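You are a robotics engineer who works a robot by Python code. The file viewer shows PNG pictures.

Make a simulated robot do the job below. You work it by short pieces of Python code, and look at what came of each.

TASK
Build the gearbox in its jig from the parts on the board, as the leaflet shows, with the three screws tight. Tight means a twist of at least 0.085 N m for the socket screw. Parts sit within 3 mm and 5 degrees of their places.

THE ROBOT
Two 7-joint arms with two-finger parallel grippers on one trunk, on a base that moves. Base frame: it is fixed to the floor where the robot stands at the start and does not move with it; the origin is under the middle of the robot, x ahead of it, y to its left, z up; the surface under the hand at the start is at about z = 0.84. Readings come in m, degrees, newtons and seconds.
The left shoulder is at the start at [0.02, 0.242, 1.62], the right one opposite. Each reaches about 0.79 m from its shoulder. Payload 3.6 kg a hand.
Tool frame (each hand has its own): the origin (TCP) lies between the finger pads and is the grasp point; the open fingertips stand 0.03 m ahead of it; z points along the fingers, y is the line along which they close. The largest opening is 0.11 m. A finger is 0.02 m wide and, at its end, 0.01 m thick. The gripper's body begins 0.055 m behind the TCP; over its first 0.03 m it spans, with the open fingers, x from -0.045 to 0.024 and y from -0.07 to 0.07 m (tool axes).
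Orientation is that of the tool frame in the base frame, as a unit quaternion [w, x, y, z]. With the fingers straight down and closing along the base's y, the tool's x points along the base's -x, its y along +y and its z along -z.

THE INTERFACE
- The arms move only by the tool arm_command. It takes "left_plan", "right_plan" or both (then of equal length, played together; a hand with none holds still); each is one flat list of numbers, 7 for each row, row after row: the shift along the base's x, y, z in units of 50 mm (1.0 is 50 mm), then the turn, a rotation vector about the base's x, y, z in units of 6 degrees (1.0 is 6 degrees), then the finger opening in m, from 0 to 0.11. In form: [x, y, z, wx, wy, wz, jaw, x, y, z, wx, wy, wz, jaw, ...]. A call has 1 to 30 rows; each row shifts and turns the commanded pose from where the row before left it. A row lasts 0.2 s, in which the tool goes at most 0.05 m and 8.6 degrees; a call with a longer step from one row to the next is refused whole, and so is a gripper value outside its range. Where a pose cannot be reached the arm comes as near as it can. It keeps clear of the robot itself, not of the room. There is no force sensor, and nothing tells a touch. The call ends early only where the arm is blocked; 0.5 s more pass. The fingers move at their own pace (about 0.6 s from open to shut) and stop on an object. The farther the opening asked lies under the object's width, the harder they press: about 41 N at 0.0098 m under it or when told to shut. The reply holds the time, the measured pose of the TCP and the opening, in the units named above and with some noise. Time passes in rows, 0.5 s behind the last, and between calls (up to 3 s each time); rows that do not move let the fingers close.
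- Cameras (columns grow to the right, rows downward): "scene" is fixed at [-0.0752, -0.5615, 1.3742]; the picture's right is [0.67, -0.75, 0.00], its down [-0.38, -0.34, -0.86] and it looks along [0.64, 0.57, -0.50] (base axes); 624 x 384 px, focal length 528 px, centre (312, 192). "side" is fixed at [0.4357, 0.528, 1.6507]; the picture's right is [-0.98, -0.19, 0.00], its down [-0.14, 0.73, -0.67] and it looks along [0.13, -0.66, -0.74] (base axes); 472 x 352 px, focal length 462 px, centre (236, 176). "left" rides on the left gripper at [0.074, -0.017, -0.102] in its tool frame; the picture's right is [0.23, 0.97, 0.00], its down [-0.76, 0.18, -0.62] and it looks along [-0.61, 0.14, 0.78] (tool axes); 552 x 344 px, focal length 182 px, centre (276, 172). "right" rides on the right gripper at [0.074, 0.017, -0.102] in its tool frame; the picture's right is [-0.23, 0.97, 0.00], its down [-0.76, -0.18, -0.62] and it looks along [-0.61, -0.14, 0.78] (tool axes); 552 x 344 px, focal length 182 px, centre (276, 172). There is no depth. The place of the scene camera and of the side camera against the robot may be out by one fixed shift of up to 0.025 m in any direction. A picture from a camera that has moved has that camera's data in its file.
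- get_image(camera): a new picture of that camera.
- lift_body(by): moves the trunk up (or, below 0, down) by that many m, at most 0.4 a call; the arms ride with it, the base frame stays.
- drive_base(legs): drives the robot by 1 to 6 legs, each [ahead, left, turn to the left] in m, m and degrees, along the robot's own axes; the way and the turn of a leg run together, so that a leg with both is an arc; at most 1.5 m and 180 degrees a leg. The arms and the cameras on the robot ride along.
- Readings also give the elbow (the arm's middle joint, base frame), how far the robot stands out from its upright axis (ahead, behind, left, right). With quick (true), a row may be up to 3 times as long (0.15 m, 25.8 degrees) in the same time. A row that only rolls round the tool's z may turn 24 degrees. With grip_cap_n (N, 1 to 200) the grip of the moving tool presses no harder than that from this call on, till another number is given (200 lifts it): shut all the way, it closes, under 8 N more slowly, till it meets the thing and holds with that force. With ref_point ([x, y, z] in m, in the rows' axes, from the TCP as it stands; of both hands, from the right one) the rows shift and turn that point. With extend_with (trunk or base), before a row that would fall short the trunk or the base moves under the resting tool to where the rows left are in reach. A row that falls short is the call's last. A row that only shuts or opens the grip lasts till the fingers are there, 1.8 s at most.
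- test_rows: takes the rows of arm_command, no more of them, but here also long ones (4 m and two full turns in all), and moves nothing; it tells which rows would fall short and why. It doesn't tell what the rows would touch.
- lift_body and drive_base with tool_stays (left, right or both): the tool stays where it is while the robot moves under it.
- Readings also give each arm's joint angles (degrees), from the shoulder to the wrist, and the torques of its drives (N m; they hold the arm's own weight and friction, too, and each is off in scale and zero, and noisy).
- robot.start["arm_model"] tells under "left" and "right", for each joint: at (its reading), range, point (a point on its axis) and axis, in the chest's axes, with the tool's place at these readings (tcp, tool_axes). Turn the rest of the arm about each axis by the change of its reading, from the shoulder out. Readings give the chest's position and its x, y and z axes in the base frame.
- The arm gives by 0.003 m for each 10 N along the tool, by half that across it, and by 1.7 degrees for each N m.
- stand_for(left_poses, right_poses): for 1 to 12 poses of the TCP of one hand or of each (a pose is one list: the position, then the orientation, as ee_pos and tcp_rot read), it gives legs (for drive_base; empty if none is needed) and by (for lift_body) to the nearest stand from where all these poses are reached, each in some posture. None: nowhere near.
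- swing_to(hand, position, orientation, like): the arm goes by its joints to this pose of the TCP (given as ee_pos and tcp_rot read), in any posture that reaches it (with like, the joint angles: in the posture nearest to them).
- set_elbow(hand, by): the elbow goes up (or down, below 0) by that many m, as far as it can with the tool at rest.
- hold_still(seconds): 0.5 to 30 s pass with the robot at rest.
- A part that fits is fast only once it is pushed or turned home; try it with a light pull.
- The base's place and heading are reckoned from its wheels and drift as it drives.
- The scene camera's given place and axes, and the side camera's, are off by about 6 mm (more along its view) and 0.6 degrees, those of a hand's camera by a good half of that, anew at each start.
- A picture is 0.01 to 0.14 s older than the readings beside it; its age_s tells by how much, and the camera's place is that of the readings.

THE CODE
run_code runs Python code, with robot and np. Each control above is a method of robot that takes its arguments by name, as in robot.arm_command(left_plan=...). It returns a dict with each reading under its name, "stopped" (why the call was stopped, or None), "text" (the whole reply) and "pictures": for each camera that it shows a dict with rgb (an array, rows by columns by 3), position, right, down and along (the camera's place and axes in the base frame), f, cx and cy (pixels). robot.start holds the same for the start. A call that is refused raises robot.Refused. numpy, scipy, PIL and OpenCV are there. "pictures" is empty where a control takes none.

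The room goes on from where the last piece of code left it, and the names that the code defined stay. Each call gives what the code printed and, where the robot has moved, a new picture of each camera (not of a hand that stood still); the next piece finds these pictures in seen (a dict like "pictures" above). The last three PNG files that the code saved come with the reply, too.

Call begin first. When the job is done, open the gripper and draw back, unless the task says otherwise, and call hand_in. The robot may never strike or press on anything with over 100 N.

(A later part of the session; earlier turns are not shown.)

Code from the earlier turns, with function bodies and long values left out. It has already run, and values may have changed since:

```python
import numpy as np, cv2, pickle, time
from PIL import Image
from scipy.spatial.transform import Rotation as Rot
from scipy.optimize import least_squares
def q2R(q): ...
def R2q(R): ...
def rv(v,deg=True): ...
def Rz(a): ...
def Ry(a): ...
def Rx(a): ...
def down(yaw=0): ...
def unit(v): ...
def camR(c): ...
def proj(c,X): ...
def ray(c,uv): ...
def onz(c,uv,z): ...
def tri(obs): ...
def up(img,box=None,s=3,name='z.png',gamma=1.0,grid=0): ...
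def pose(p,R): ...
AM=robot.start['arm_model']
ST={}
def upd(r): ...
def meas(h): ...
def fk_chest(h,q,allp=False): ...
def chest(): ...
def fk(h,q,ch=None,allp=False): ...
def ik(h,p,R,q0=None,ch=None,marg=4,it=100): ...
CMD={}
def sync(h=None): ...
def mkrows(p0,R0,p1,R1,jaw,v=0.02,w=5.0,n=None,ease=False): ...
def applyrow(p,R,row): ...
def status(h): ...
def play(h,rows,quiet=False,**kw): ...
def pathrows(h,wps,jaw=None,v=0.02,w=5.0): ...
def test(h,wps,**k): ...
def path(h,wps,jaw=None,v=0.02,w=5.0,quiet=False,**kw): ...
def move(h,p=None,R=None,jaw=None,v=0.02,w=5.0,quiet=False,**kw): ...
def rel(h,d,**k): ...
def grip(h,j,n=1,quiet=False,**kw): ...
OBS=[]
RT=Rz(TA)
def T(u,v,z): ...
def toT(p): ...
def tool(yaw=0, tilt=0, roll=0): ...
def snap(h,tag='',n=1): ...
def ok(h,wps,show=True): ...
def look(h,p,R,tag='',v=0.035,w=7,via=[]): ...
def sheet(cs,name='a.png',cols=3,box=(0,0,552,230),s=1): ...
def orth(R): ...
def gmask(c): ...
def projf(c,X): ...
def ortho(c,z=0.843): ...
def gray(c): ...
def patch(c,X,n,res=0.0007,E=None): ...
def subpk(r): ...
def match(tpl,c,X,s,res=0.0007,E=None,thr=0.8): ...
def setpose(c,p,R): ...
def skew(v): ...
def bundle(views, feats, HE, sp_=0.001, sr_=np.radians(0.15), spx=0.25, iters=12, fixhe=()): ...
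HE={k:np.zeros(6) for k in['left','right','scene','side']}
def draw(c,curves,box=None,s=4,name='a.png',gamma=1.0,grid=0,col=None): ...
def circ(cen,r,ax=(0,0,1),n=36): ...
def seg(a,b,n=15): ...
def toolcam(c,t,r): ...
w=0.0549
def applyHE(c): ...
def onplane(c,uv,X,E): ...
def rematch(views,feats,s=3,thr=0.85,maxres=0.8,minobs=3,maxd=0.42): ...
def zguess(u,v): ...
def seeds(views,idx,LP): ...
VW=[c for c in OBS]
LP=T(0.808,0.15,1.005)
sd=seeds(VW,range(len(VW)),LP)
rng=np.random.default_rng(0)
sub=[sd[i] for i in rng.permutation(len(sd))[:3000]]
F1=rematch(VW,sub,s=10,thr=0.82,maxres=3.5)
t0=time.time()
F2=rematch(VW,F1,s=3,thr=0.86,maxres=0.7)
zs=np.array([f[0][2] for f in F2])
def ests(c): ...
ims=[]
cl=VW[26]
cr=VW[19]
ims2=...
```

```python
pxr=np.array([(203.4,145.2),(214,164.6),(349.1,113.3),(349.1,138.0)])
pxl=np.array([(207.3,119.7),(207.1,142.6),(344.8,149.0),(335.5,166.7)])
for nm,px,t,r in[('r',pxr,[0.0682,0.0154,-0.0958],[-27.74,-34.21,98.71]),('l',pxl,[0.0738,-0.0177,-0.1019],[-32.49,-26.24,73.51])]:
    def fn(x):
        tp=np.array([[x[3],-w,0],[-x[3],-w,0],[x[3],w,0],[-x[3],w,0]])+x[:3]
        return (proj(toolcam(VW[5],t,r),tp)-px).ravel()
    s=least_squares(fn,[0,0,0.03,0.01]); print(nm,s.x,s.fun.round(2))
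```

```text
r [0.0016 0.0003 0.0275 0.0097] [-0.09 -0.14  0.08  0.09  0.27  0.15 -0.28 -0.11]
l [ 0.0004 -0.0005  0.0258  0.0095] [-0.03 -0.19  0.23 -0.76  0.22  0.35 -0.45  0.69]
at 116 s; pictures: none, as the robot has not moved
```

```python
lib7 = r'''
HT={'right':(np.array([0.0678,0.0154,-0.0972]),rv([-27.74,-34.21,98.71])),'left':(np.array([0.0737,-0.0175,-0.1018]),rv([-32.49,-26.24,73.51]))}
def tcp_of(c):
    t,Rr=HT[c['cam']]; R=camR(c)@Rr.T; return c['position']-R@t,R
def mkmap(views,feats):
    M=[]
    for X,ob,i,E in feats:
        if len(ob)<4: continue
        c=views[i]; tp=patch(c,onplane(c,ob[i],X,E),11,E=E)
        if tp is not None: M.append((X,tp,E))
    return M
def prior(c):
    applyHE(c); h=c['cam']; s=c['st']; t,Rr=HT[h]
    pm,Rm=np.array(s[h+'_ee_pos']),q2R(s[h+'_tcp_rot'])
    p=0.6*(pm+Rm@t)+0.4*c['position']; R=Rot.from_matrix([Rm@Rr,camR(c)]).mean().as_matrix(); setpose(c,p,R)
def localize(c,verbose=True):
    prior(c); p0=c['position'].copy(); R0=camR(c); x=np.zeros(6); n=0; sd=np.ones(6)*0.5e-3;md=0
    for s in(5,3):
        Xs=[];us=[]
        for X,tp,E in MAP:
            if np.linalg.norm(X-p0)>0.5: continue
            uv=proj(c,X)
            if not(5<uv[0]<547 and 5<uv[1]<339): continue
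            q=match(tp,c,X,s,E=E,thr=0.85)
            if q is not None: Xs.append(X);us.append(q)
        n=len(Xs)
        if n<8: break
        Xs=np.array(Xs);us=np.array(us)
        def fn(x):
            setpose(c,p0+x[:3],rv(x[3:],False)@R0); e=(proj(c,Xs)-us)/0.35
            en=np.linalg.norm(e,axis=1,keepdims=True)+1e-9; e=e*np.sqrt(np.log1p(en**2))/en
            return np.r_[e.ravel(),x[:3]/0.0006,x[3:]/0.0012]
        so=least_squares(fn,x,x_scale=[1e-3]*6); x=so.x; fn(x); md=np.median(np.linalg.norm(proj(c,Xs)-us,axis=1))
        sd=np.sqrt(np.diag(np.linalg.inv(so.jac.T@so.jac)))
    c['tcp']=tcp_of(c); c['nloc']=n
    if verbose:
        p,R=c['tcp']; print('loc',c['cam'],'n',n,'med %.2f'%md,'d',(x[:3]*1000).round(1),np.degrees(x[3:]).round(2),'tcpT',toT(p),'vs cmd(T) mm',(toT(p-c['cmd'][0])*1000).round(1),'deg',toT(Rot.from_matrix(R@c['cmd'][1].T).as_rotvec(degrees=True)).round(2))
    return c
def edges(c,Pts,Tan,k=2.5,sign=0,minG=4,useMask=True):
    uv=proj(c,Pts); t=proj(c,Pts+Tan*1e-4)-uv; t/=np.linalg.norm(t,axis=1,keepdims=True)+1e-12; nrm=np.c_[t[:,1],-t[:,0]]
    if 'f32' not in c: c['f32']=255*(c['rgb'].astype(np.float32)/255)**0.8; gray(c)
    ss=np.arange(-k-0.75,k+0.76,0.25); G=0
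    for o in(-0.7,0,0.7):
        q=(uv[:,None]+ss[None,:,None]*nrm[:,None]+o*t[:,None]-0.5).astype(np.float32)
        G=G+cv2.remap(c['f32'],q[...,0],q[...,1],cv2.INTER_CUBIC)/3
    d=G[:,4:]-G[:,:-4]; s2=ss[2:-2]
    g=np.linalg.norm(d,axis=2)/1.73 if sign==0 else np.maximum(sign*d.mean(2),0)
    i=np.argmax(g[:,1:-1],1)+1; ar=np.arange(len(i)); a,b,cc=g[ar,i-1],g[ar,i],g[ar,i+1]
    good=(b>minG)&(b>=a)&(b>=cc); off=s2[i]+0.25*0.5*(a-cc)/np.minimum(a-2*b+cc,-1e-6)
    H,W=c['m'].shape; inb=(uv[:,0]>2)&(uv[:,0]<W-2)&(uv[:,1]>2)&(uv[:,1]<H-2); good&=inb
    if useMask: good&=c['m'][np.clip(uv[:,1].astype(int),0,H-1),np.clip(uv[:,0].astype(int),0,W-1)]>0
    return uv+off[:,None]*nrm,nrm,good
def tcirc(cen,r,ax=(0,0,1),n=48,a0=0,a1=360,e1=None):
    ax=unit(ax); e1=RT[:,0] if e1 is None else np.array(e1); 
    if abs(e1@ax)>0.95: e1=RT[:,1]
    e1=unit(e1-ax*(e1@ax)); e2=np.cross(ax,e1); a=np.radians(np.linspace(a0,a1,n,endpoint=False))
    return np.array(cen)+r*(np.cos(a)[:,None]*e1+np.sin(a)[:,None]*e2),(-np.sin(a)[:,None]*e1+np.cos(a)[:,None]*e2)
def tseg(a,b,n=12):
    a=np.array(a);b=np.array(b); return np.linspace(a,b,n+2)[1:-1],np.tile(unit(b-a),(n,1))
def tsil(c,a,b,r,side,n=12):
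    a=np.array(a);b=np.array(b); ax=unit(b-a); d=c['position']-a; d-=ax*(d@ax); D=np.linalg.norm(d); d/=D; e=np.cross(ax,d)
    o=r*(r/D*d+side*np.sqrt(1-(r/D)**2)*e); return tseg(a+o,b+o,n)
def fit(model,x0,views,ks=(3,2,1.2,1.0),sig=None,useMask=True,minG=4,verbose=True):
    x=np.array(x0,float); x0=x.copy(); sig=np.full(len(x),0.02) if sig is None else np.array(sig,float)
    for k in ks:
        ob=[[edges(c,cv[0],cv[1],k,cv[2] if len(cv)>2 else 0,minG,useMask) for cv in model(x,c)] for c in views]
        def raw(x): return np.concatenate([(((proj(c,cv[0])-o[0])*o[1]).sum(1))[o[2]] for c,oo in zip(views,ob) for cv,o in zip(model(x,c),oo)])
        def fn(x):
            e=raw(x)/(0.25*max(k,1)); return np.r_[np.sign(e)*np.sqrt(np.log1p(e**2)),(x-x0)/sig]
        so=least_squares(fn,x,x_scale=sig); x=so.x
    e=raw(x); sd=np.sqrt(np.diag(np.linalg.pinv(so.jac.T@so.jac)))
    if verbose: print('fit',x.round(5),'sd',sd.round(5),'n',len(e),'med %.2f'%np.median(np.abs(e)))
    return x
def show(model,x,views,cen,half=0.04,name='a.png',size=400,cols=4,gamma=0.8):
    ims=[]
    for c in views:
        uv=proj(c,cen); hp=int(np.ceil(c['f']*half/((cen-c['position'])@c['along']))); s=size/(2*hp)
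        x0,y0=int(uv[0])-hp,int(uv[1])-hp
        M=np.array([[s,0,(0.5-x0)*s-0.5],[0,s,(0.5-y0)*s-0.5]])
        b=cv2.warpAffine(c['rgb'].astype(np.float32),M,(size,size),flags=cv2.INTER_CUBIC); b=(255*(np.clip(b,0,255)/255)**gamma).astype(np.uint8)
        cl=[(255,0,0),(0,255,0),(0,160,255),(255,0,255),(255,255,0),(0,255,255)]
        if model:
            for k,cv in enumerate(model(x,c)):
                for q in (proj(c,np.atleast_2d(cv[0]))-[x0,y0])*s-0.5:
                    if np.abs(q).max()<5e3: cv2.circle(b,(int(q[0]*16),int(q[1]*16)),14,cl[k%6],-1,cv2.LINE_AA,4)
        idx=[i for i,o in enumerate(OBS) if o is c]
        cv2.putText(b,'%s (%d,%d) x%.2f'%(idx[0] if idx else '',x0,y0,s),(3,14),0,0.45,(0,255,255),1)
        ims.append(b)
    cols=min(cols,len(ims))
    while len(ims)%cols: ims.append(ims[0]*0)
    im=np.vstack([np.hstack(ims[i:i+cols]) for i in range(0,len(ims),cols)])
    if name: Image.fromarray(im).save(name)
    return im
def sees(X,cs=None,maxd=0.3):
    out=[]
    for c in (cs or OBS):
        uv=proj(c,X); gray(c); d=(X-c['position'])
        if d@c['along']>0.02 and np.linalg.norm(d)<maxd and 10<uv[0]<542 and 10<uv[1]<334 and c['m'][int(uv[1]),int(uv[0])]: out.append(c)
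    return out
'''
open('lib7.py','w').write(lib7); exec(lib7)
MAP=mkmap(VW,F2); print(len(MAP))
for c in VW: c['tcp']=tcp_of(c)
Xj=T(0.4845,0.354,0.917)
vj=sees(Xj,maxd=0.27); print(len(vj))
mj=lambda x,c:[tcirc(T(*x[:3]),x[3]),tcirc(T(*x[:3]),x[4])]
show(mj,[0.4845,0.354,0.917,0.021,0.016],vj,Xj,0.08,'a.png',size=400)
Xh=T(0.615,0.0,0.91); vh=sees(Xh,maxd=0.36); print(len(vh))
show(None,None,vh[:16],Xh,0.11,'b.png',size=440)
```

```text
1289
10
8
at 116 s; pictures: a.png, b.png
```

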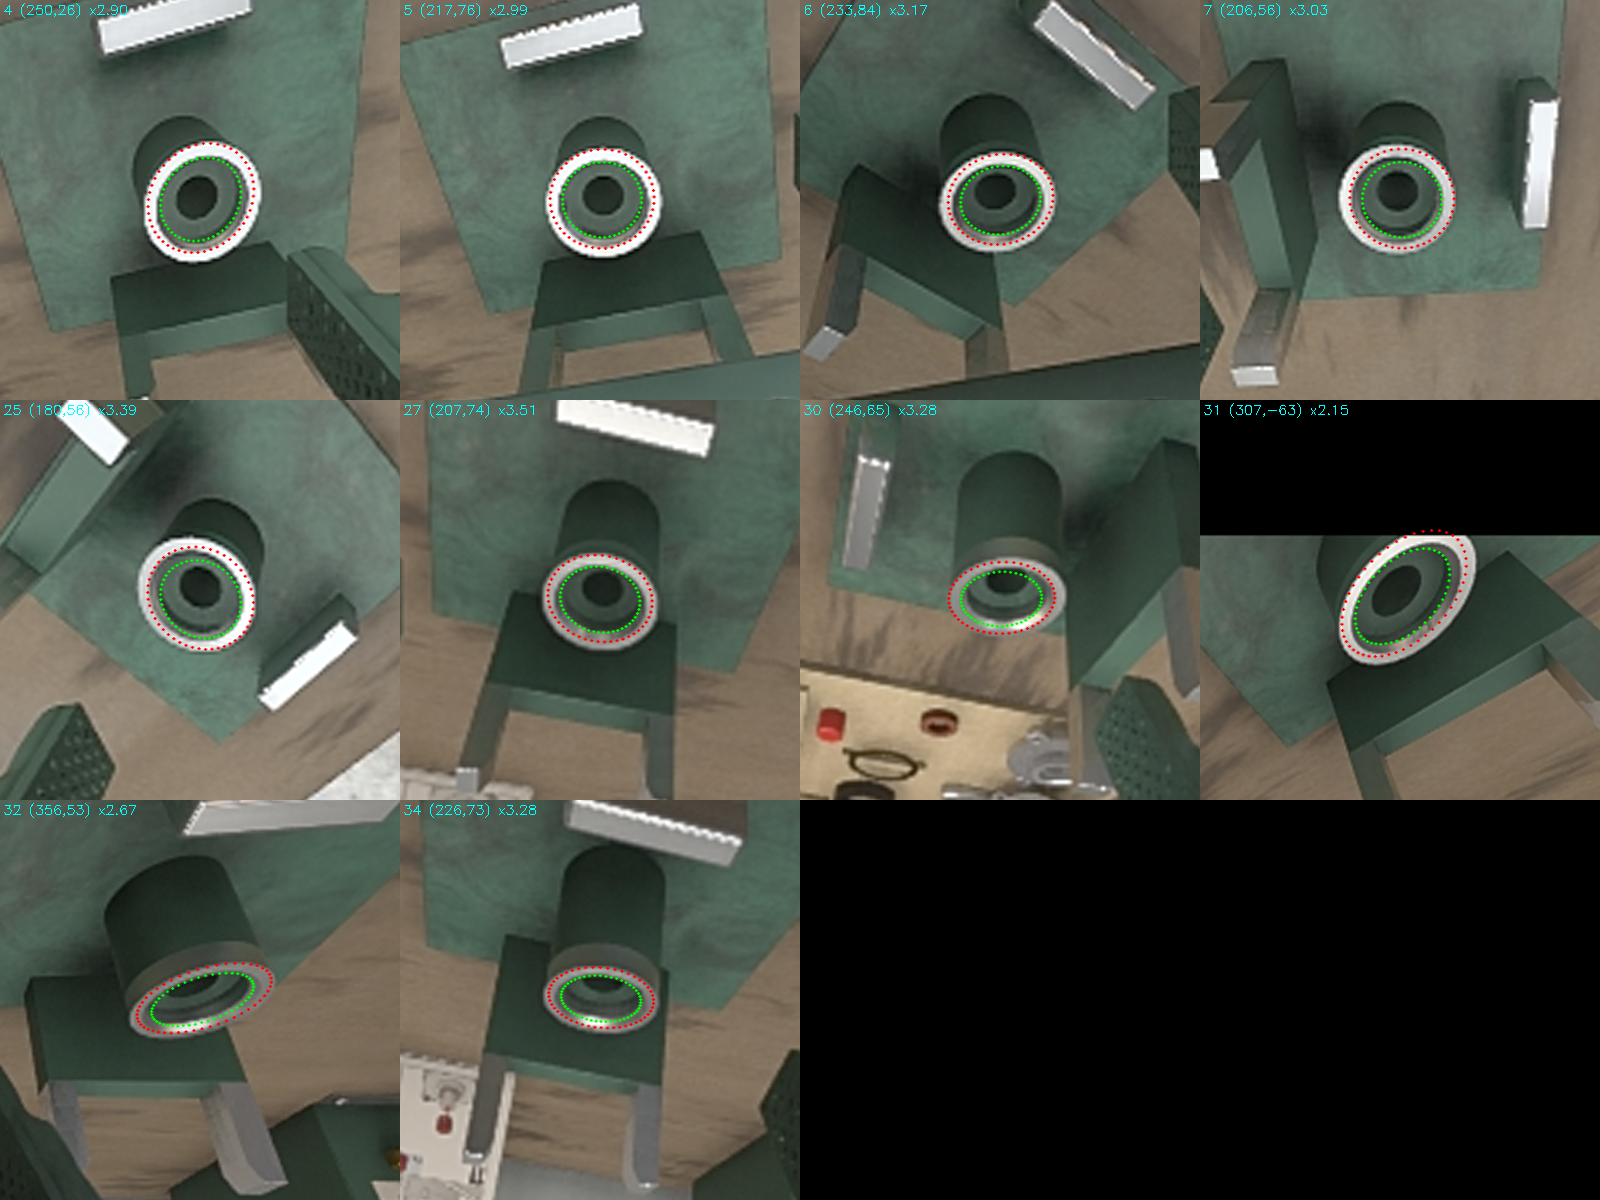

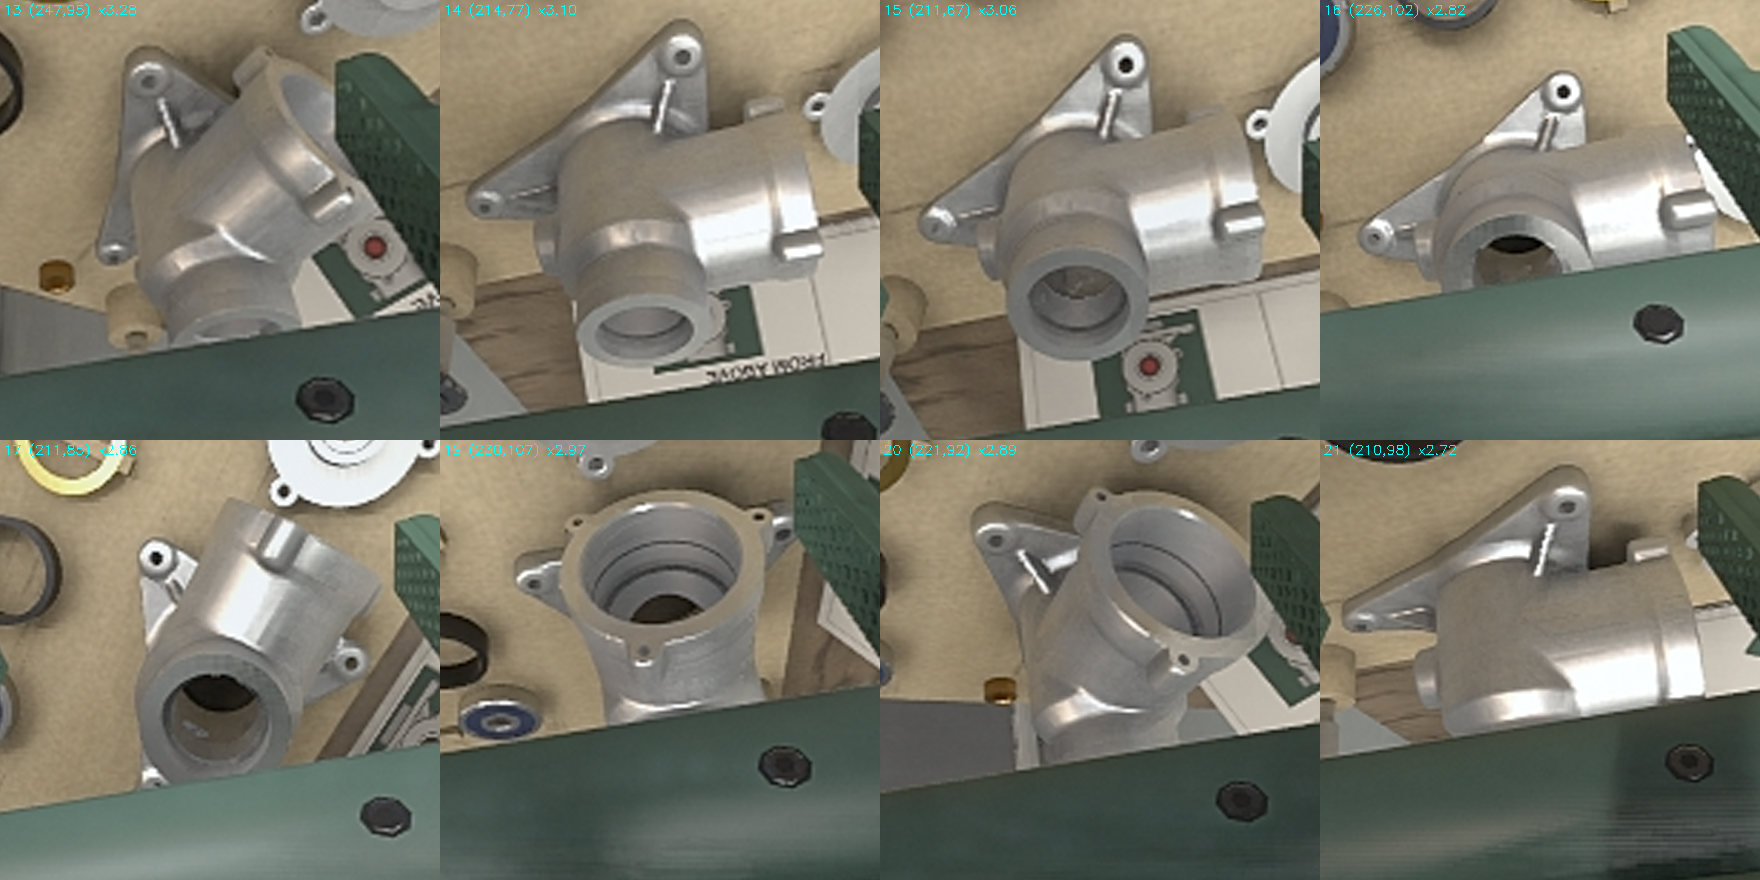

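```python
JR=fit(mj,[0.4865,0.3545,0.917,0.0225,0.0175],[OBS[i] for i in(4,5,6,7,25,27)],ks=(2,1.5,1,1))
tiles={13:(247,95,3.28,0,0),14:(214,77,3.10,440,0),15:(211,67,3.06,880,0),16:(226,102,2.82,1320,0),17:(211,85,2.86,0,440),19:(230,107,2.97,440,440),20:(221,92,2.89,880,440),21:(210,98,2.72,1320,440)}
def tp(d,tiles):
    ob=[(OBS[i],(tiles[i][0]+(p[0]+.5-tiles[i][3])/tiles[i][2],tiles[i][1]+(p[1]+.5-tiles[i][4])/tiles[i][2])) for i,p in d.items()]
    X,res=tri(ob); print(toT(X),np.array(res).ravel()); return toT(X)
A=tp({13:(148,80),14:(683,57),15:(1126,65),16:(1563,92),17:(156,558),19:(534,583),20:(996,540),21:(1568,506)},tiles)
Tp=tp({13:(114,252),14:(484,205),15:(937,222),16:(1376,237),21:(1360,624)},tiles)
B=tp({17:(351,662),19:(782,534)},tiles)
N=tp({14:(643,327),15:(1078,298),17:(217,720)},tiles)
L1=tp({19:(577,523),20:(1100,496)},tiles);L2=tp({19:(644,652),20:(1184,660)},tiles)
show(None,None,[OBS[i] for i in(4,7,22,23,24,25,27,28,30,31,32,34)],T(0.51,0.354,0.92),0.11,'a.png',size=440)
```

```text
fit [0.4865 0.3543 0.917  0.0232 0.0186] sd [0.     0.     0.0001 0.     0.    ] n 576 med 0.07
[0.5574 0.0256 0.8645] [ 0.4  0.2 -0.3 -0.1  0.1 -0.2  0.1 -0.2  0.1 -0.1  0.1  0.1 -0.1 -0.1 -0.3  0. ]
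[ 0.6208 -0.1009  0.8626] [-0.5  0.5  0.5 -0.3 -0.1  1.  -0.1 -0.3  0.5 -0.7]
[0.6845 0.027  0.8656] [ 0.1  0.1 -0.2  0. ]
[ 0.6211 -0.0134  0.9653] [ 0.5 -0.9  0.3  1.  -0.9  0.6]
[0.5897 0.069  0.8734] [-0.1 -0.2 -0.1  0.3]
[0.6098 0.0697 0.9484] [-0.  -0.2 -0.   0.2]
at 116 s; pictures: a.png
```

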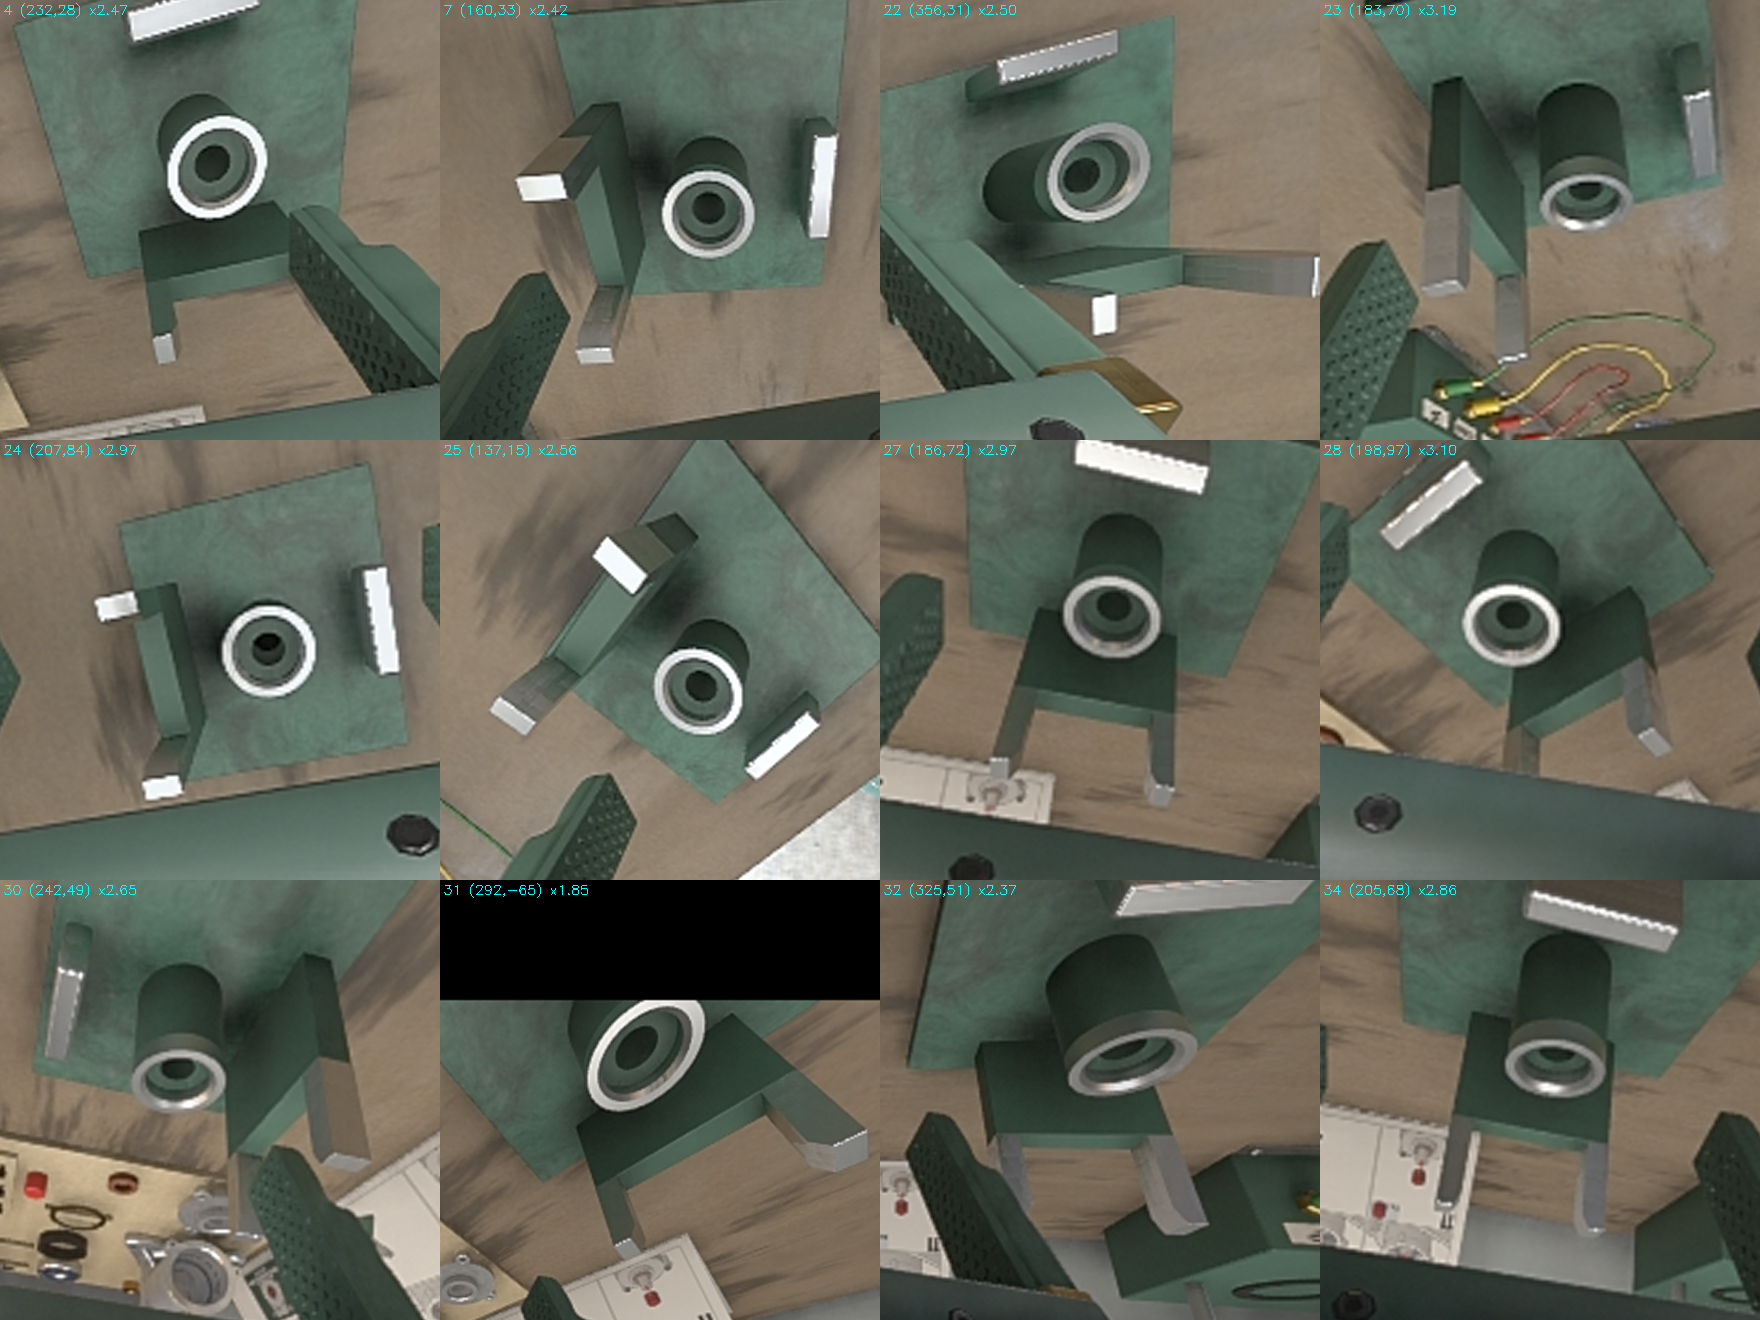

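```python
tiles={4:(232,28,2.47,0,0),7:(160,33,2.42,440,0),22:(356,31,2.50,880,0),23:(183,70,3.19,1320,0),24:(207,84,2.97,0,440),25:(137,15,2.56,440,440),27:(186,72,2.97,880,440),28:(198,97,3.10,1320,440),30:(242,49,2.65,0,880),31:(292,-65,1.85,440,880),32:(325,51,2.37,880,880),34:(205,68,2.86,1320,880)}
print('post R',end=' ');tp({4:(165,347),7:(542,187),22:(1104,314),24:(116,606),25:(621,565),27:(999,768),31:(626,1247)},tiles)
print('post L',end=' ');tp({7:(595,355),24:(162,787),25:(513,716),27:(1161,795),28:(1655,741),30:(346,1164)},tiles)
print('cradle L near inner',end=' ');tp({31:(765,1094),32:(1134,1134),27:(1149,709),28:(1620,671),7:(626,287)},tiles)
print('cradle R near inner',end=' ');tp({31:(610,1181),32:(997,1134),27:(1033,686),4:(175,301)},tiles)
print('bar',end=' ');tp({7:(823,187),22:(1058,57),24:(381,620),25:(783,745),27:(1141,464),28:(1432,505),34:(1601,920)},tiles)
def hframe(x): return T(x[0],x[1],0.851),RT@Rz(x[2])
def mh(x,c):
    # x: u,v,yaw,ztop,rneck,rin,zax,yface,rrim,rbore,rbody,rtube,yboss,rboss
    o,R=hframe(x); H=lambda a,b,z:o+R@np.array([a,b,z]); ey=R[:,1]
    out=[tcirc(H(0,0,x[3]),x[4]),tcirc(H(0,0,x[3]),x[5])]
    if (c['position']-H(0,x[7],x[6]))@ey>0.02: out+=[tcirc(H(0,x[7],x[6]),x[8],ey),tcirc(H(0,x[7],x[6]),x[9],ey)]
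    for s in(-1,1):
        out+=[tsil(c,H(0,0.04,x[6]),H(0,x[7]-0.016,x[6]),x[11],s)]
    return out
x0=[0.621,-0.0145,0.5,0.114,0.027,0.019,0.054,0.084,0.034,0.0275,0.036,0.032,0.043,0.015]
vs=[OBS[i] for i in(13,14,15,17,18,19,20,21)]
sig=[0.003]*14; sig[2]=2
xh=fit(mh,x0,vs,ks=(3,2,1.5,1),sig=sig)
show(mh,xh,vs,Xh+[0,0.02,0.01],0.08,'a.png',size=440)
```

```text
post R [0.5418 0.3153 0.9734] [-0.5  0.3  0.1  0.  -0.6 -0.   0.4  0.  -0.2  0.2  0.3 -0.4  0.8  0.7]
post L [0.5412 0.3942 0.9742] [-0.1  0.2  0.  -0.2 -0.2  0.   0.1  0.  -0.   0.5 -0.4 -0.7]
cradle L near inner [0.5349 0.3852 0.9248] [-4.3  0.2  4.1  0.9  0.5  0.7  0.2 -0.1 -1.5 -2.2]
cradle R near inner [0.5524 0.3205 0.911 ] [ 4.2  0.6  0.8 -1.6  0.2  2.4 -4.3 -2.5]
bar [0.4245 0.3537 0.8891] [-0.6  0.8 -1.4  0.3 -0.   0.2 -0.7  0.5 -0.1 -0.2 -0.9  0.4  0.2 -0.4]
fit [ 0.6218 -0.0142  0.3716  0.1194  0.0304  0.0223  0.054   0.0838  0.0328  0.0328  0.036   0.0326  0.043   0.015 ] sd [0.0001 0.0001 0.0498 0.0001 0.0001 0.     0.0001 0.0001 0.0001 0.0001 0.003  0.0001 0.003  0.003 ] n 633 med 0.18
at 116 s; pictures: a.png
```

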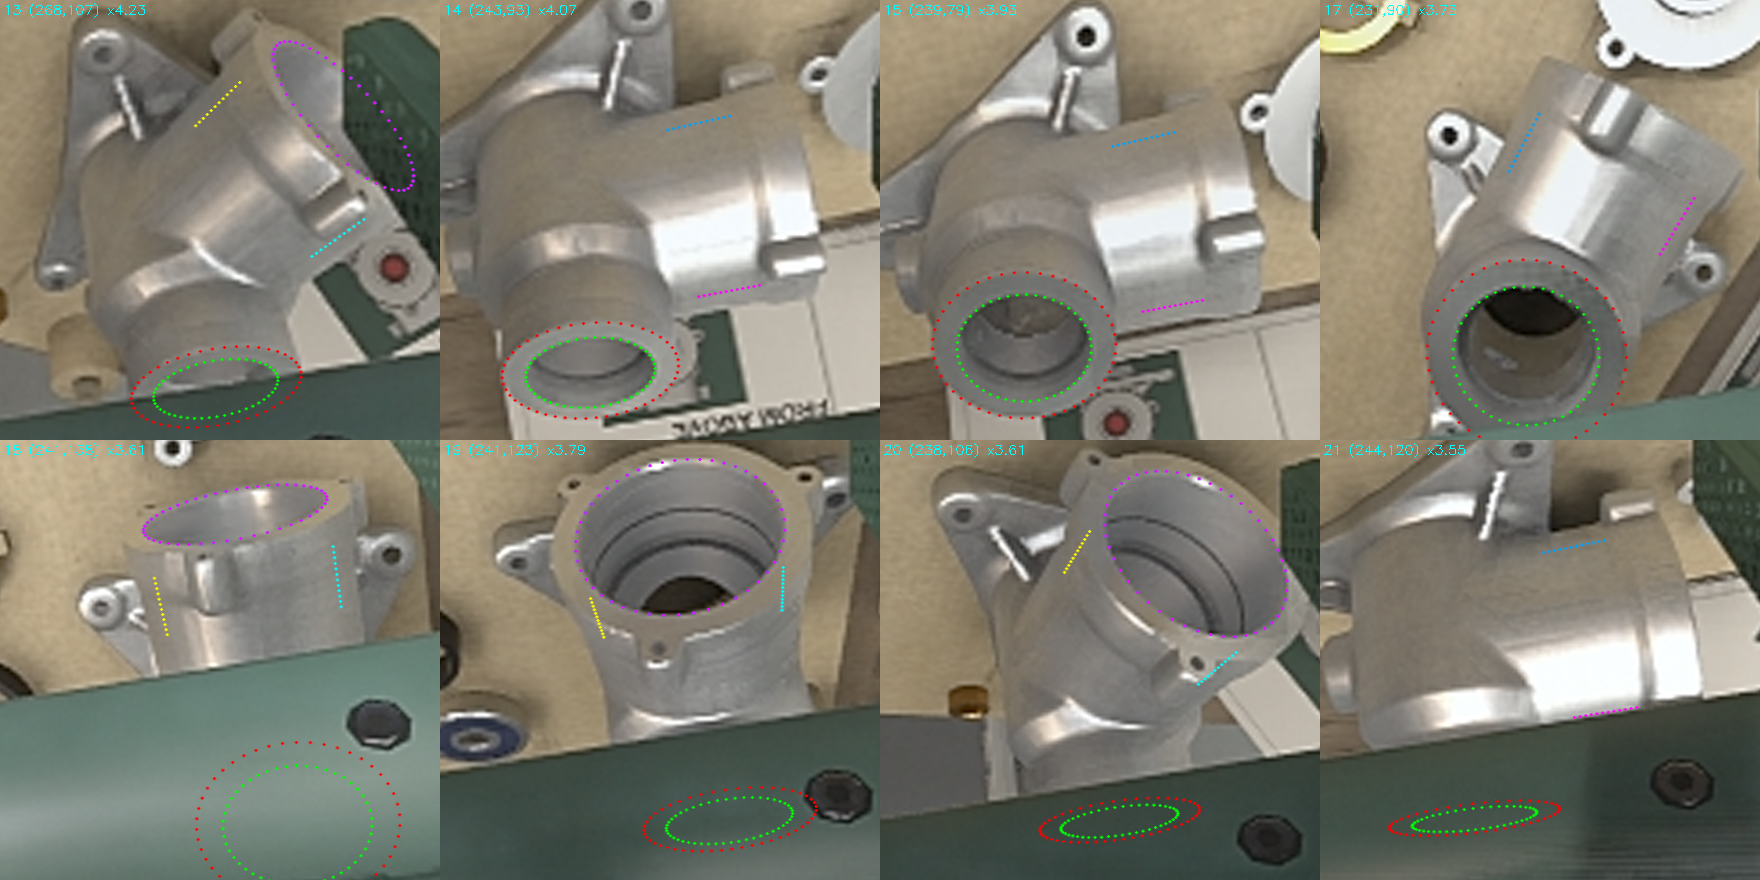

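```python
def mh(x,c):
    o,R=hframe(x); H=lambda a,b,z:o+R@np.array([a,b,z]); ey=R[:,1]
    out=[tcirc(H(0,0,x[3]),x[4]),tcirc(H(0,0,x[3]),x[5])]
    if (c['position']-H(0,x[7],x[6]))@ey>0.02: out+=[tcirc(H(0,x[7],x[6]),x[8],ey),tcirc(H(0,x[7],x[6]),x[9],ey)]
    else:
        for s in(-1,1): out+=[tsil(c,H(0,-0.04,x[6]),H(0,-x[12],x[6]),x[13],s,5)]
        out+=[tcirc(H(0,-x[12],x[6]),x[13],ey,16,200,340,e1=T(-0.7,0,-0.7)*-1)]
    for s in(-1,1):
        out+=[tsil(c,H(0,0.04,x[6]),H(0,x[7]-0.018,x[6]),x[11],s),tsil(c,H(0,x[7]-0.012,x[6]),H(0,x[7]-0.002,x[6]),x[8],s,5)]
    return out
x0=[0.6218,-0.0142,0.4,0.1194,0.0304,0.0223,0.054,0.0838,0.040,0.0328,0.036,0.038,0.05,0.016]
sig=[0.001]*14; sig[2]=1
xh=fit(mh,x0,vs,ks=(2,1.5,1),sig=sig)
show(mh,xh,vs,Xh+[0,0.01,0.01],0.09,'a.png',size=440)
```

```text
fit [ 0.6216 -0.0142  0.289   0.1196  0.0304  0.0223  0.0539  0.0838  0.0409  0.0328  0.036   0.0394  0.0495  0.0165] sd [0.0001 0.     0.0399 0.0001 0.0001 0.     0.0001 0.0001 0.     0.0001 0.001  0.     0.0001 0.0001] n 834 med 0.15
at 116 s; pictures: a.png
```

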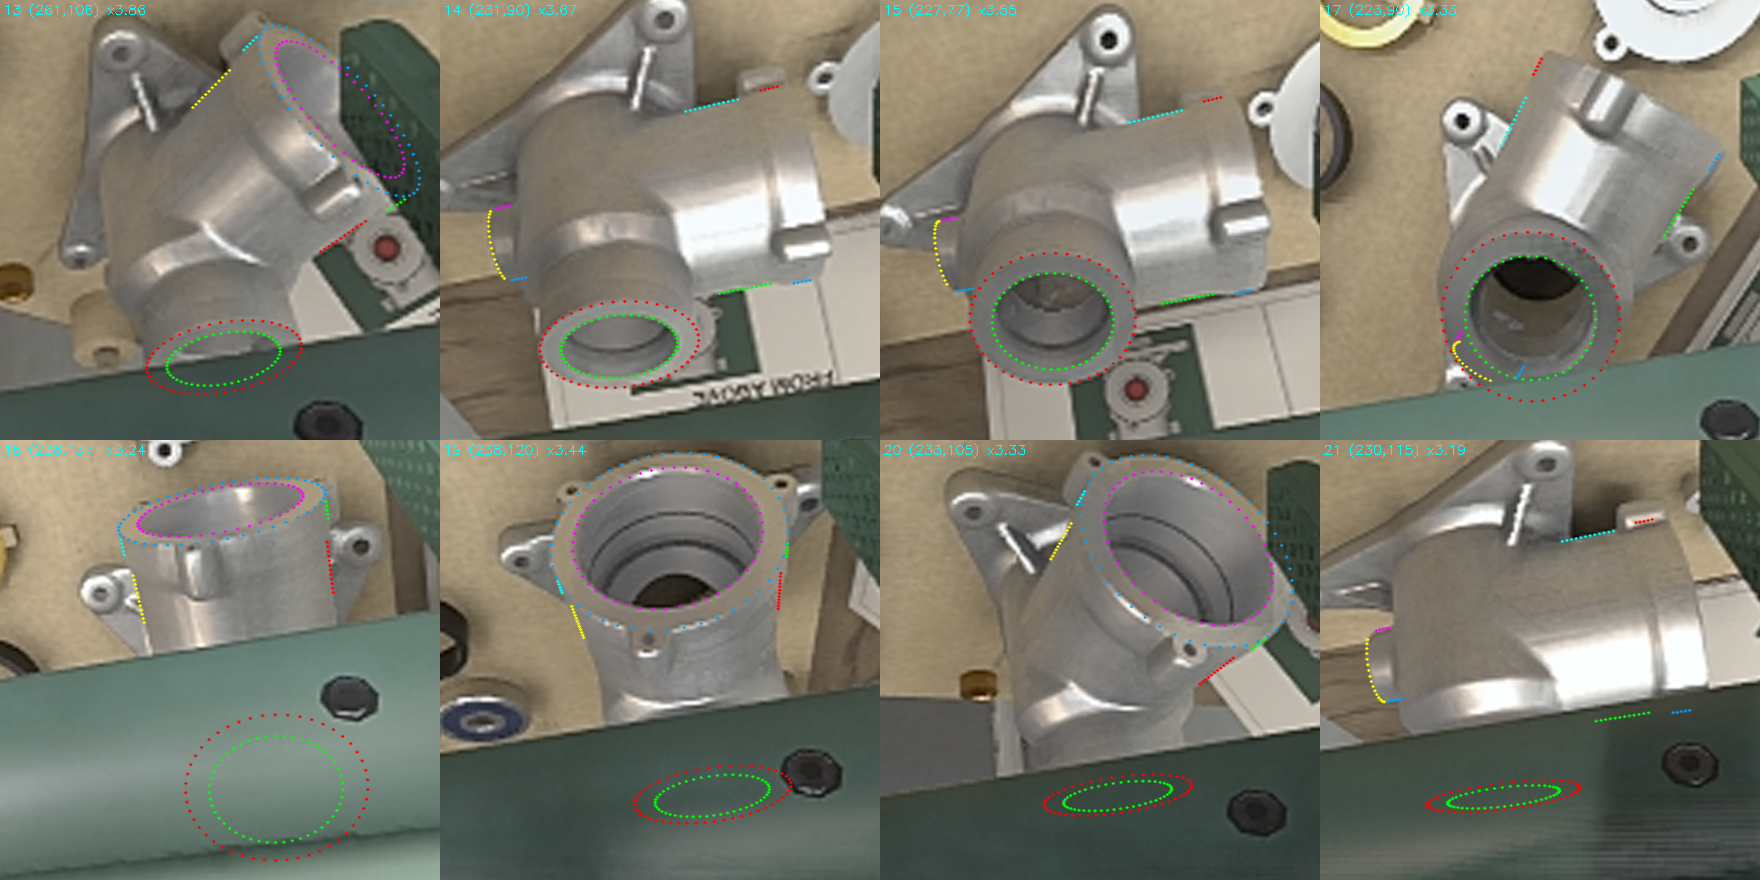

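```python
oH,RH=hframe(xh)
JC=T(0.4865,0.3543,0.917)
RF=RT@np.array([[0,0,1],[1,0,0],[0,1,0.]]); oF=JC+RF@np.array([0,0.039,-0.054])
def hgrasp(al,camup,yc=0.032,ps=0.004):
    a=np.array([0,np.cos(np.radians(al)),np.sin(np.radians(al))]); x=np.array([0,-a[2],a[1]])*(1 if camup else -1); z=-a
    return np.array([0,yc,0.054])+a*(0.026-ps),np.array([x,np.cross(z,x),z]).T
rng=np.random.default_rng(1)
def iks(h,p,R,ch,n=14):
    rg=np.array(AM[h]['range']); out=[]
    for i in range(n):
        q0=np.array([60,40,-80,70,0,0,0])+rng.uniform(-1,1,7)*[30,30,40,30,140,140,150]
        q,e=ik(h,p,R,q0,ch,it=60)
        if e<1e-3: out.append(q)
    return out
c0,C0=chest()
for al in(30,40):
  for cu in(0,1):
    g,G=hgrasp(al,cu)
    for nm,o,R in(('start',oH,RH),('end',oF,RF),('end+7',oF+[0,0,0.07],RF)):
        for zc in(1.15,1.25,1.35,1.42):
            s=iks('right',o+R@g,R@G,(np.r_[c0[:2],zc],C0),8)
            s=[q for q in s if q[5]<0]
            if s: 
                q=min(s,key=lambda q:abs(q[5])); print(al,cu,nm,zc,len(s),q.round(0))
```

```text
30 0 start 1.15 2 [  49.   13.  -12.   58.   25. -159.  158.]
30 0 start 1.25 4 [  53.   -6.   38.   37.  -59. -107.  132.]
30 0 end 1.15 2 [ 113.    5. -143.   50. -160. -114.   80.]
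30 0 end 1.35 2 [  64.    1.  -48.   30.  112. -136.   93.]
30 0 end+7 1.15 2 [ 118.    4. -140.   46. -151. -127.   90.]
30 0 end+7 1.35 2 [  86.   11. -106.   44.  160. -115.   88.]
30 0 end+7 1.42 4 [  79.    4. -112.   30.  160. -110.   77.]
30 1 start 1.15 4 [  53.   -9.   32.   58.  -53. -116.  -62.]
30 1 start 1.25 5 [  77.   21. -125.   38.  109. -119.   -4.]
30 1 end 1.25 1 [  87.   13. -101.   47.  160. -119.  -86.]
30 1 end 1.35 3 [  79.    4. -112.   30.  160. -110. -103.]
30 1 end+7 1.15 1 [ 114.    8. -128.   46. -160. -130.  -83.]
30 1 end+7 1.35 4 [  86.   11. -106.   44.  160. -115.  -92.]
30 1 end+7 1.42 4 [  79.    4. -112.   30.  160. -110. -103.]
40 0 start 1.15 5 [  82.   38.  -95.   63.  113. -149. -168.]
40 0 start 1.25 3 [  51.   23.  -37.   48.   51. -142.  167.]
40 0 end 1.15 2 [ 103.    1. -142.   31. -139. -140.   94.]
40 0 end 1.25 4 [  83.   -6. -120.    6. -160. -149.   95.]
40 1 start 1.15 5 [ 103.   28. -143.   63.  126. -112.   -4.]
40 1 start 1.25 4 [  47.    1.   18.   49.  -23. -119.  -49.]
40 1 end 1.15 1 [ 100.    4. -125.   30. -151. -144.  -79.]
40 1 end 1.25 4 [  86.   -2. -125.   15. -160. -141.  -89.]
40 1 end+7 1.25 1 [  95.    4. -120.   30. -160. -141.  -81.]
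at 116 s; pictures: none, as the robot has not moved
```

```python
move('left',T(0.33,0.60,1.27),tool(-20,20),v=0.04,w=7)
move('right',T(0.50,0.10,1.26),tool(-30,20),v=0.04,w=7)
def body(by,**k):
    z0=ST['chest position'][2]; pre={h:meas(h)[0] for h in CMD}
    r=upd(robot.lift_body(by=by,**k)); print(r['stopped'],'chest',ST['chest position'],ST['trunk travel left (down, up)'])
    for h in ['left','right']:
        if k.get('tool_stays') not in(h,'both'): CMD[h]=(CMD[h][0]+[0,0,by],CMD[h][1])
        status(h)
    return r
r=body(-0.18)
g,G=hgrasp(30,1); Pg,Rg=oH+RH@g,RH@G; print(toT(Pg))
Ppre=Pg-Rg[:,2]*0.09
test('right',[(Ppre+[0,0,0.04],Rg),(Ppre,Rg),(Pg,Rg),(Pg+[0,0,0.08],Rg)])
```

```text
left t 118.7 p [0.5135 0.4554 1.2715] err mm [-1.   3.6  1.5] deg [-0.16  0.07 -0.17] w 0.1097 q [97.5, 53.5, -91.5, 120.3, 111.6, -87.2, 53.3]
right t 121.1 p [ 0.5051 -0.0765  1.2618] err mm [ 0.9 -0.3  1.8] deg [-0.28 -0.21 -0.21] w 0.1098 q [96.9, 66.3, -95.4, 120.0, 110.5, -114.8, 141.4]
None chest [0.1248, 0.2749, 1.2521] [-0.366, 0.397]
left t 123.9 p [0.5154 0.4544 1.0922] err mm [0.9 2.6 2.2] deg [-0.14  0.2  -0.03] w 0.1097 q [92.9, 55.6, -82.9, 126.6, 109.3, -92.8, 59.3]
right t 123.9 p [ 0.5041 -0.0752  1.0817] err mm [-0.1  1.   1.7] deg [-0.28 -0.21 -0.21] w 0.1098 q [94.9, 69.9, -87.5, 126.6, 112.7, -120.4, 146.4]
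[0.6213 0.0369 0.916 ]
every row is in reach
at 124 s; pictures: scene, right, left, side
```

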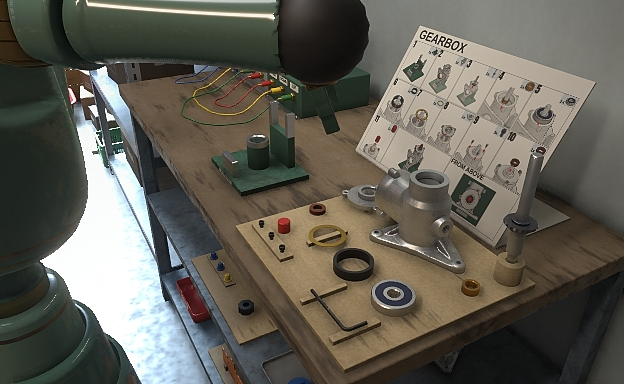

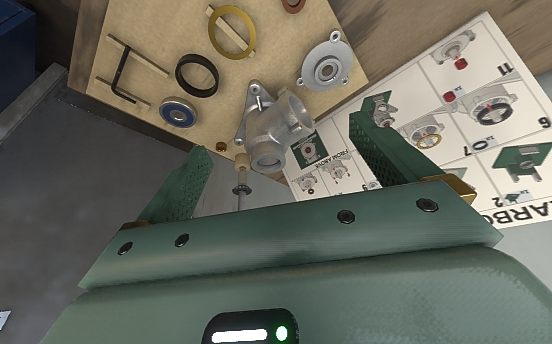

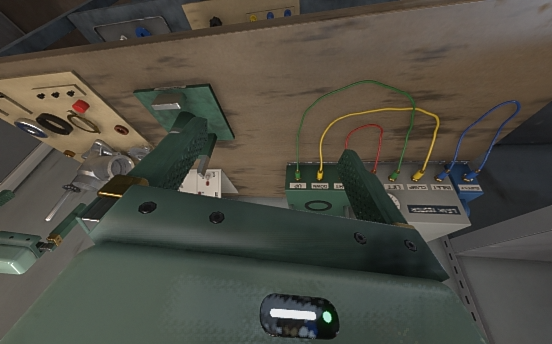

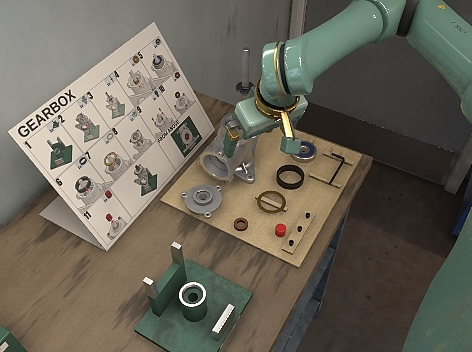

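```python
def obs(h,tag='',wait=0.7):
    upd(robot.hold_still(seconds=wait)); c=snap(h,tag); localize(c); return c
wp=[(T(0.56,0.14,1.09),tool(30,0)),(T(0.62,0.13,1.05),tool(90,-25)),(Ppre+[0,0,0.03],Rg),(Ppre,Rg)]
if ok('right',wp+[(Pg,Rg),(Pg+[0,0,0.08],Rg)]):
    path('right',wp,v=0.025,w=6)
    c=obs('right','pre')
    print(ST['right_elbow'],ST['chest position'])
    show(mh,xh,[c],Xh+[0,0.01,0.01],0.12,'a.png',size=900)
```

```text
right t 130.3 p [ 0.6227 -0.1004  0.9631] err mm [-0.3  3.   2.1] deg [ 0.11 -0.16 -0.34] w 0.1098 q [85.0, 20.1, -114.0, 50.0, 120.2, -143.6, 18.6]
loc right n 231 med 0.15 d [-0.4 -0.3  1.1] [-0.05 -0.01  0.07] tcpT [0.6204 0.1167 0.9635] vs cmd(T) mm [-0.6  1.9  2.5] deg [ 0.09 -0.14 -0.21]
[0.4383, -0.0482, 1.1878] [0.1249, 0.276, 1.255]
at 131 s; pictures: scene, right, side, a.png
```

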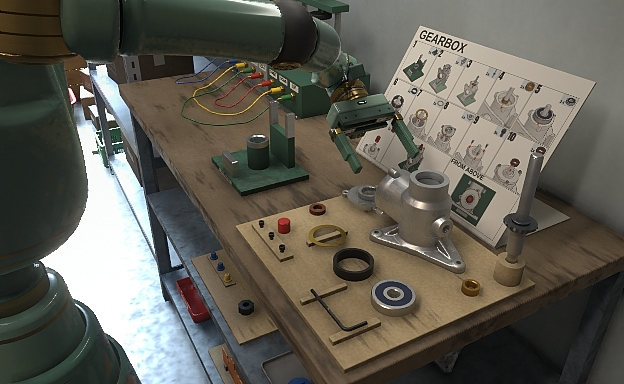

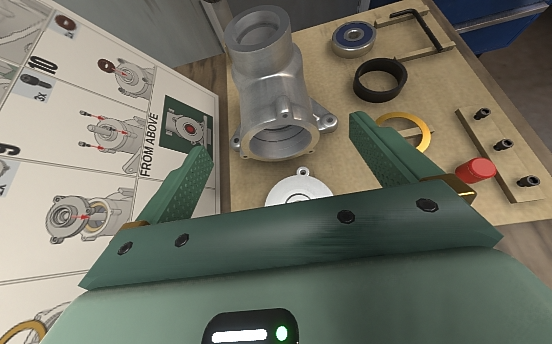

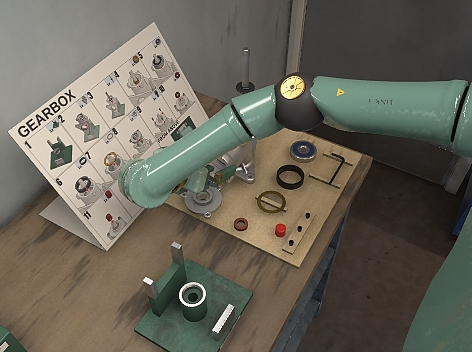

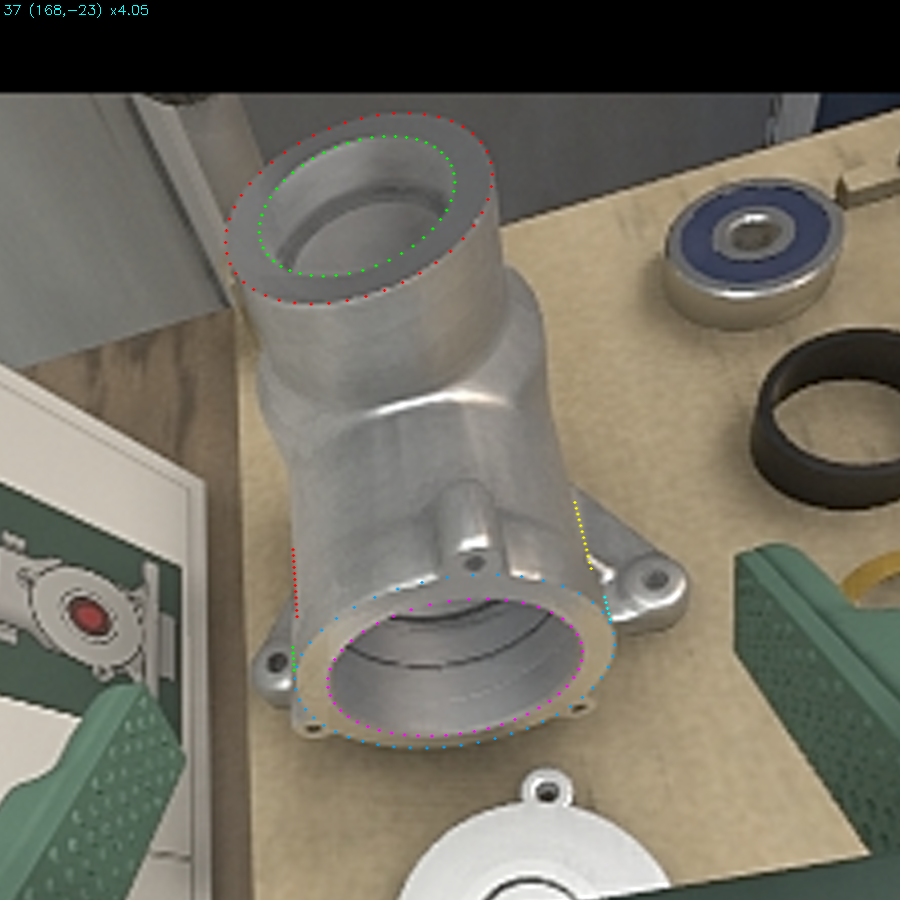

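```python
def resync(c): CMD[c['cam']]=(c['tcp'][0].copy(),c['tcp'][1].copy())
resync(c)
g,G=hgrasp(30,1,0.029,0.005); Pg,Rg=oH+RH@g,RH@G
move('right',Pg-Rg[:,2]*0.025,Rg,v=0.012)
c=obs('right','pre2'); resync(c)
move('right',Pg,Rg,v=0.006)
c=obs('right','grasp0')
show(mh,xh,[c],Xh+[0,0.02,0.02],0.12,'a.png',size=900)
```

```text
right t 132.6 p [ 0.6022 -0.161   0.9285] err mm [-0.6 -0.9  0.5] deg [ 0.04 -0.11  0.2 ] w 0.1098 q [80.7, 28.2, -112.1, 53.6, 107.6, -134.1, 11.2]
loc right n 145 med 0.19 d [-0.8 -0.1  0.5] [-0.01  0.05  0.04] tcpT [0.6213 0.0536 0.9297] vs cmd(T) mm [ 0.1 -1.1  1.7] deg [ 0.04 -0.09  0.26]
right t 134.6 p [ 0.5977 -0.1798  0.9144] err mm [ 2.2  0.7 -1.1] deg [ 0.01 -0.03 -0.32] w 0.1098 q [78.6, 29.2, -111.4, 51.2, 103.3, -129.9, 7.3]
loc right n 100 med 0.23 d [-0.9 -0.5  0.6] [0.01 0.05 0.04] tcpT [0.6228 0.0334 0.9147] vs cmd(T) mm [ 1.5  0.4 -0.8] deg [-0.02 -0.03 -0.24]
at 135 s; pictures: scene, right, side, a.png
```

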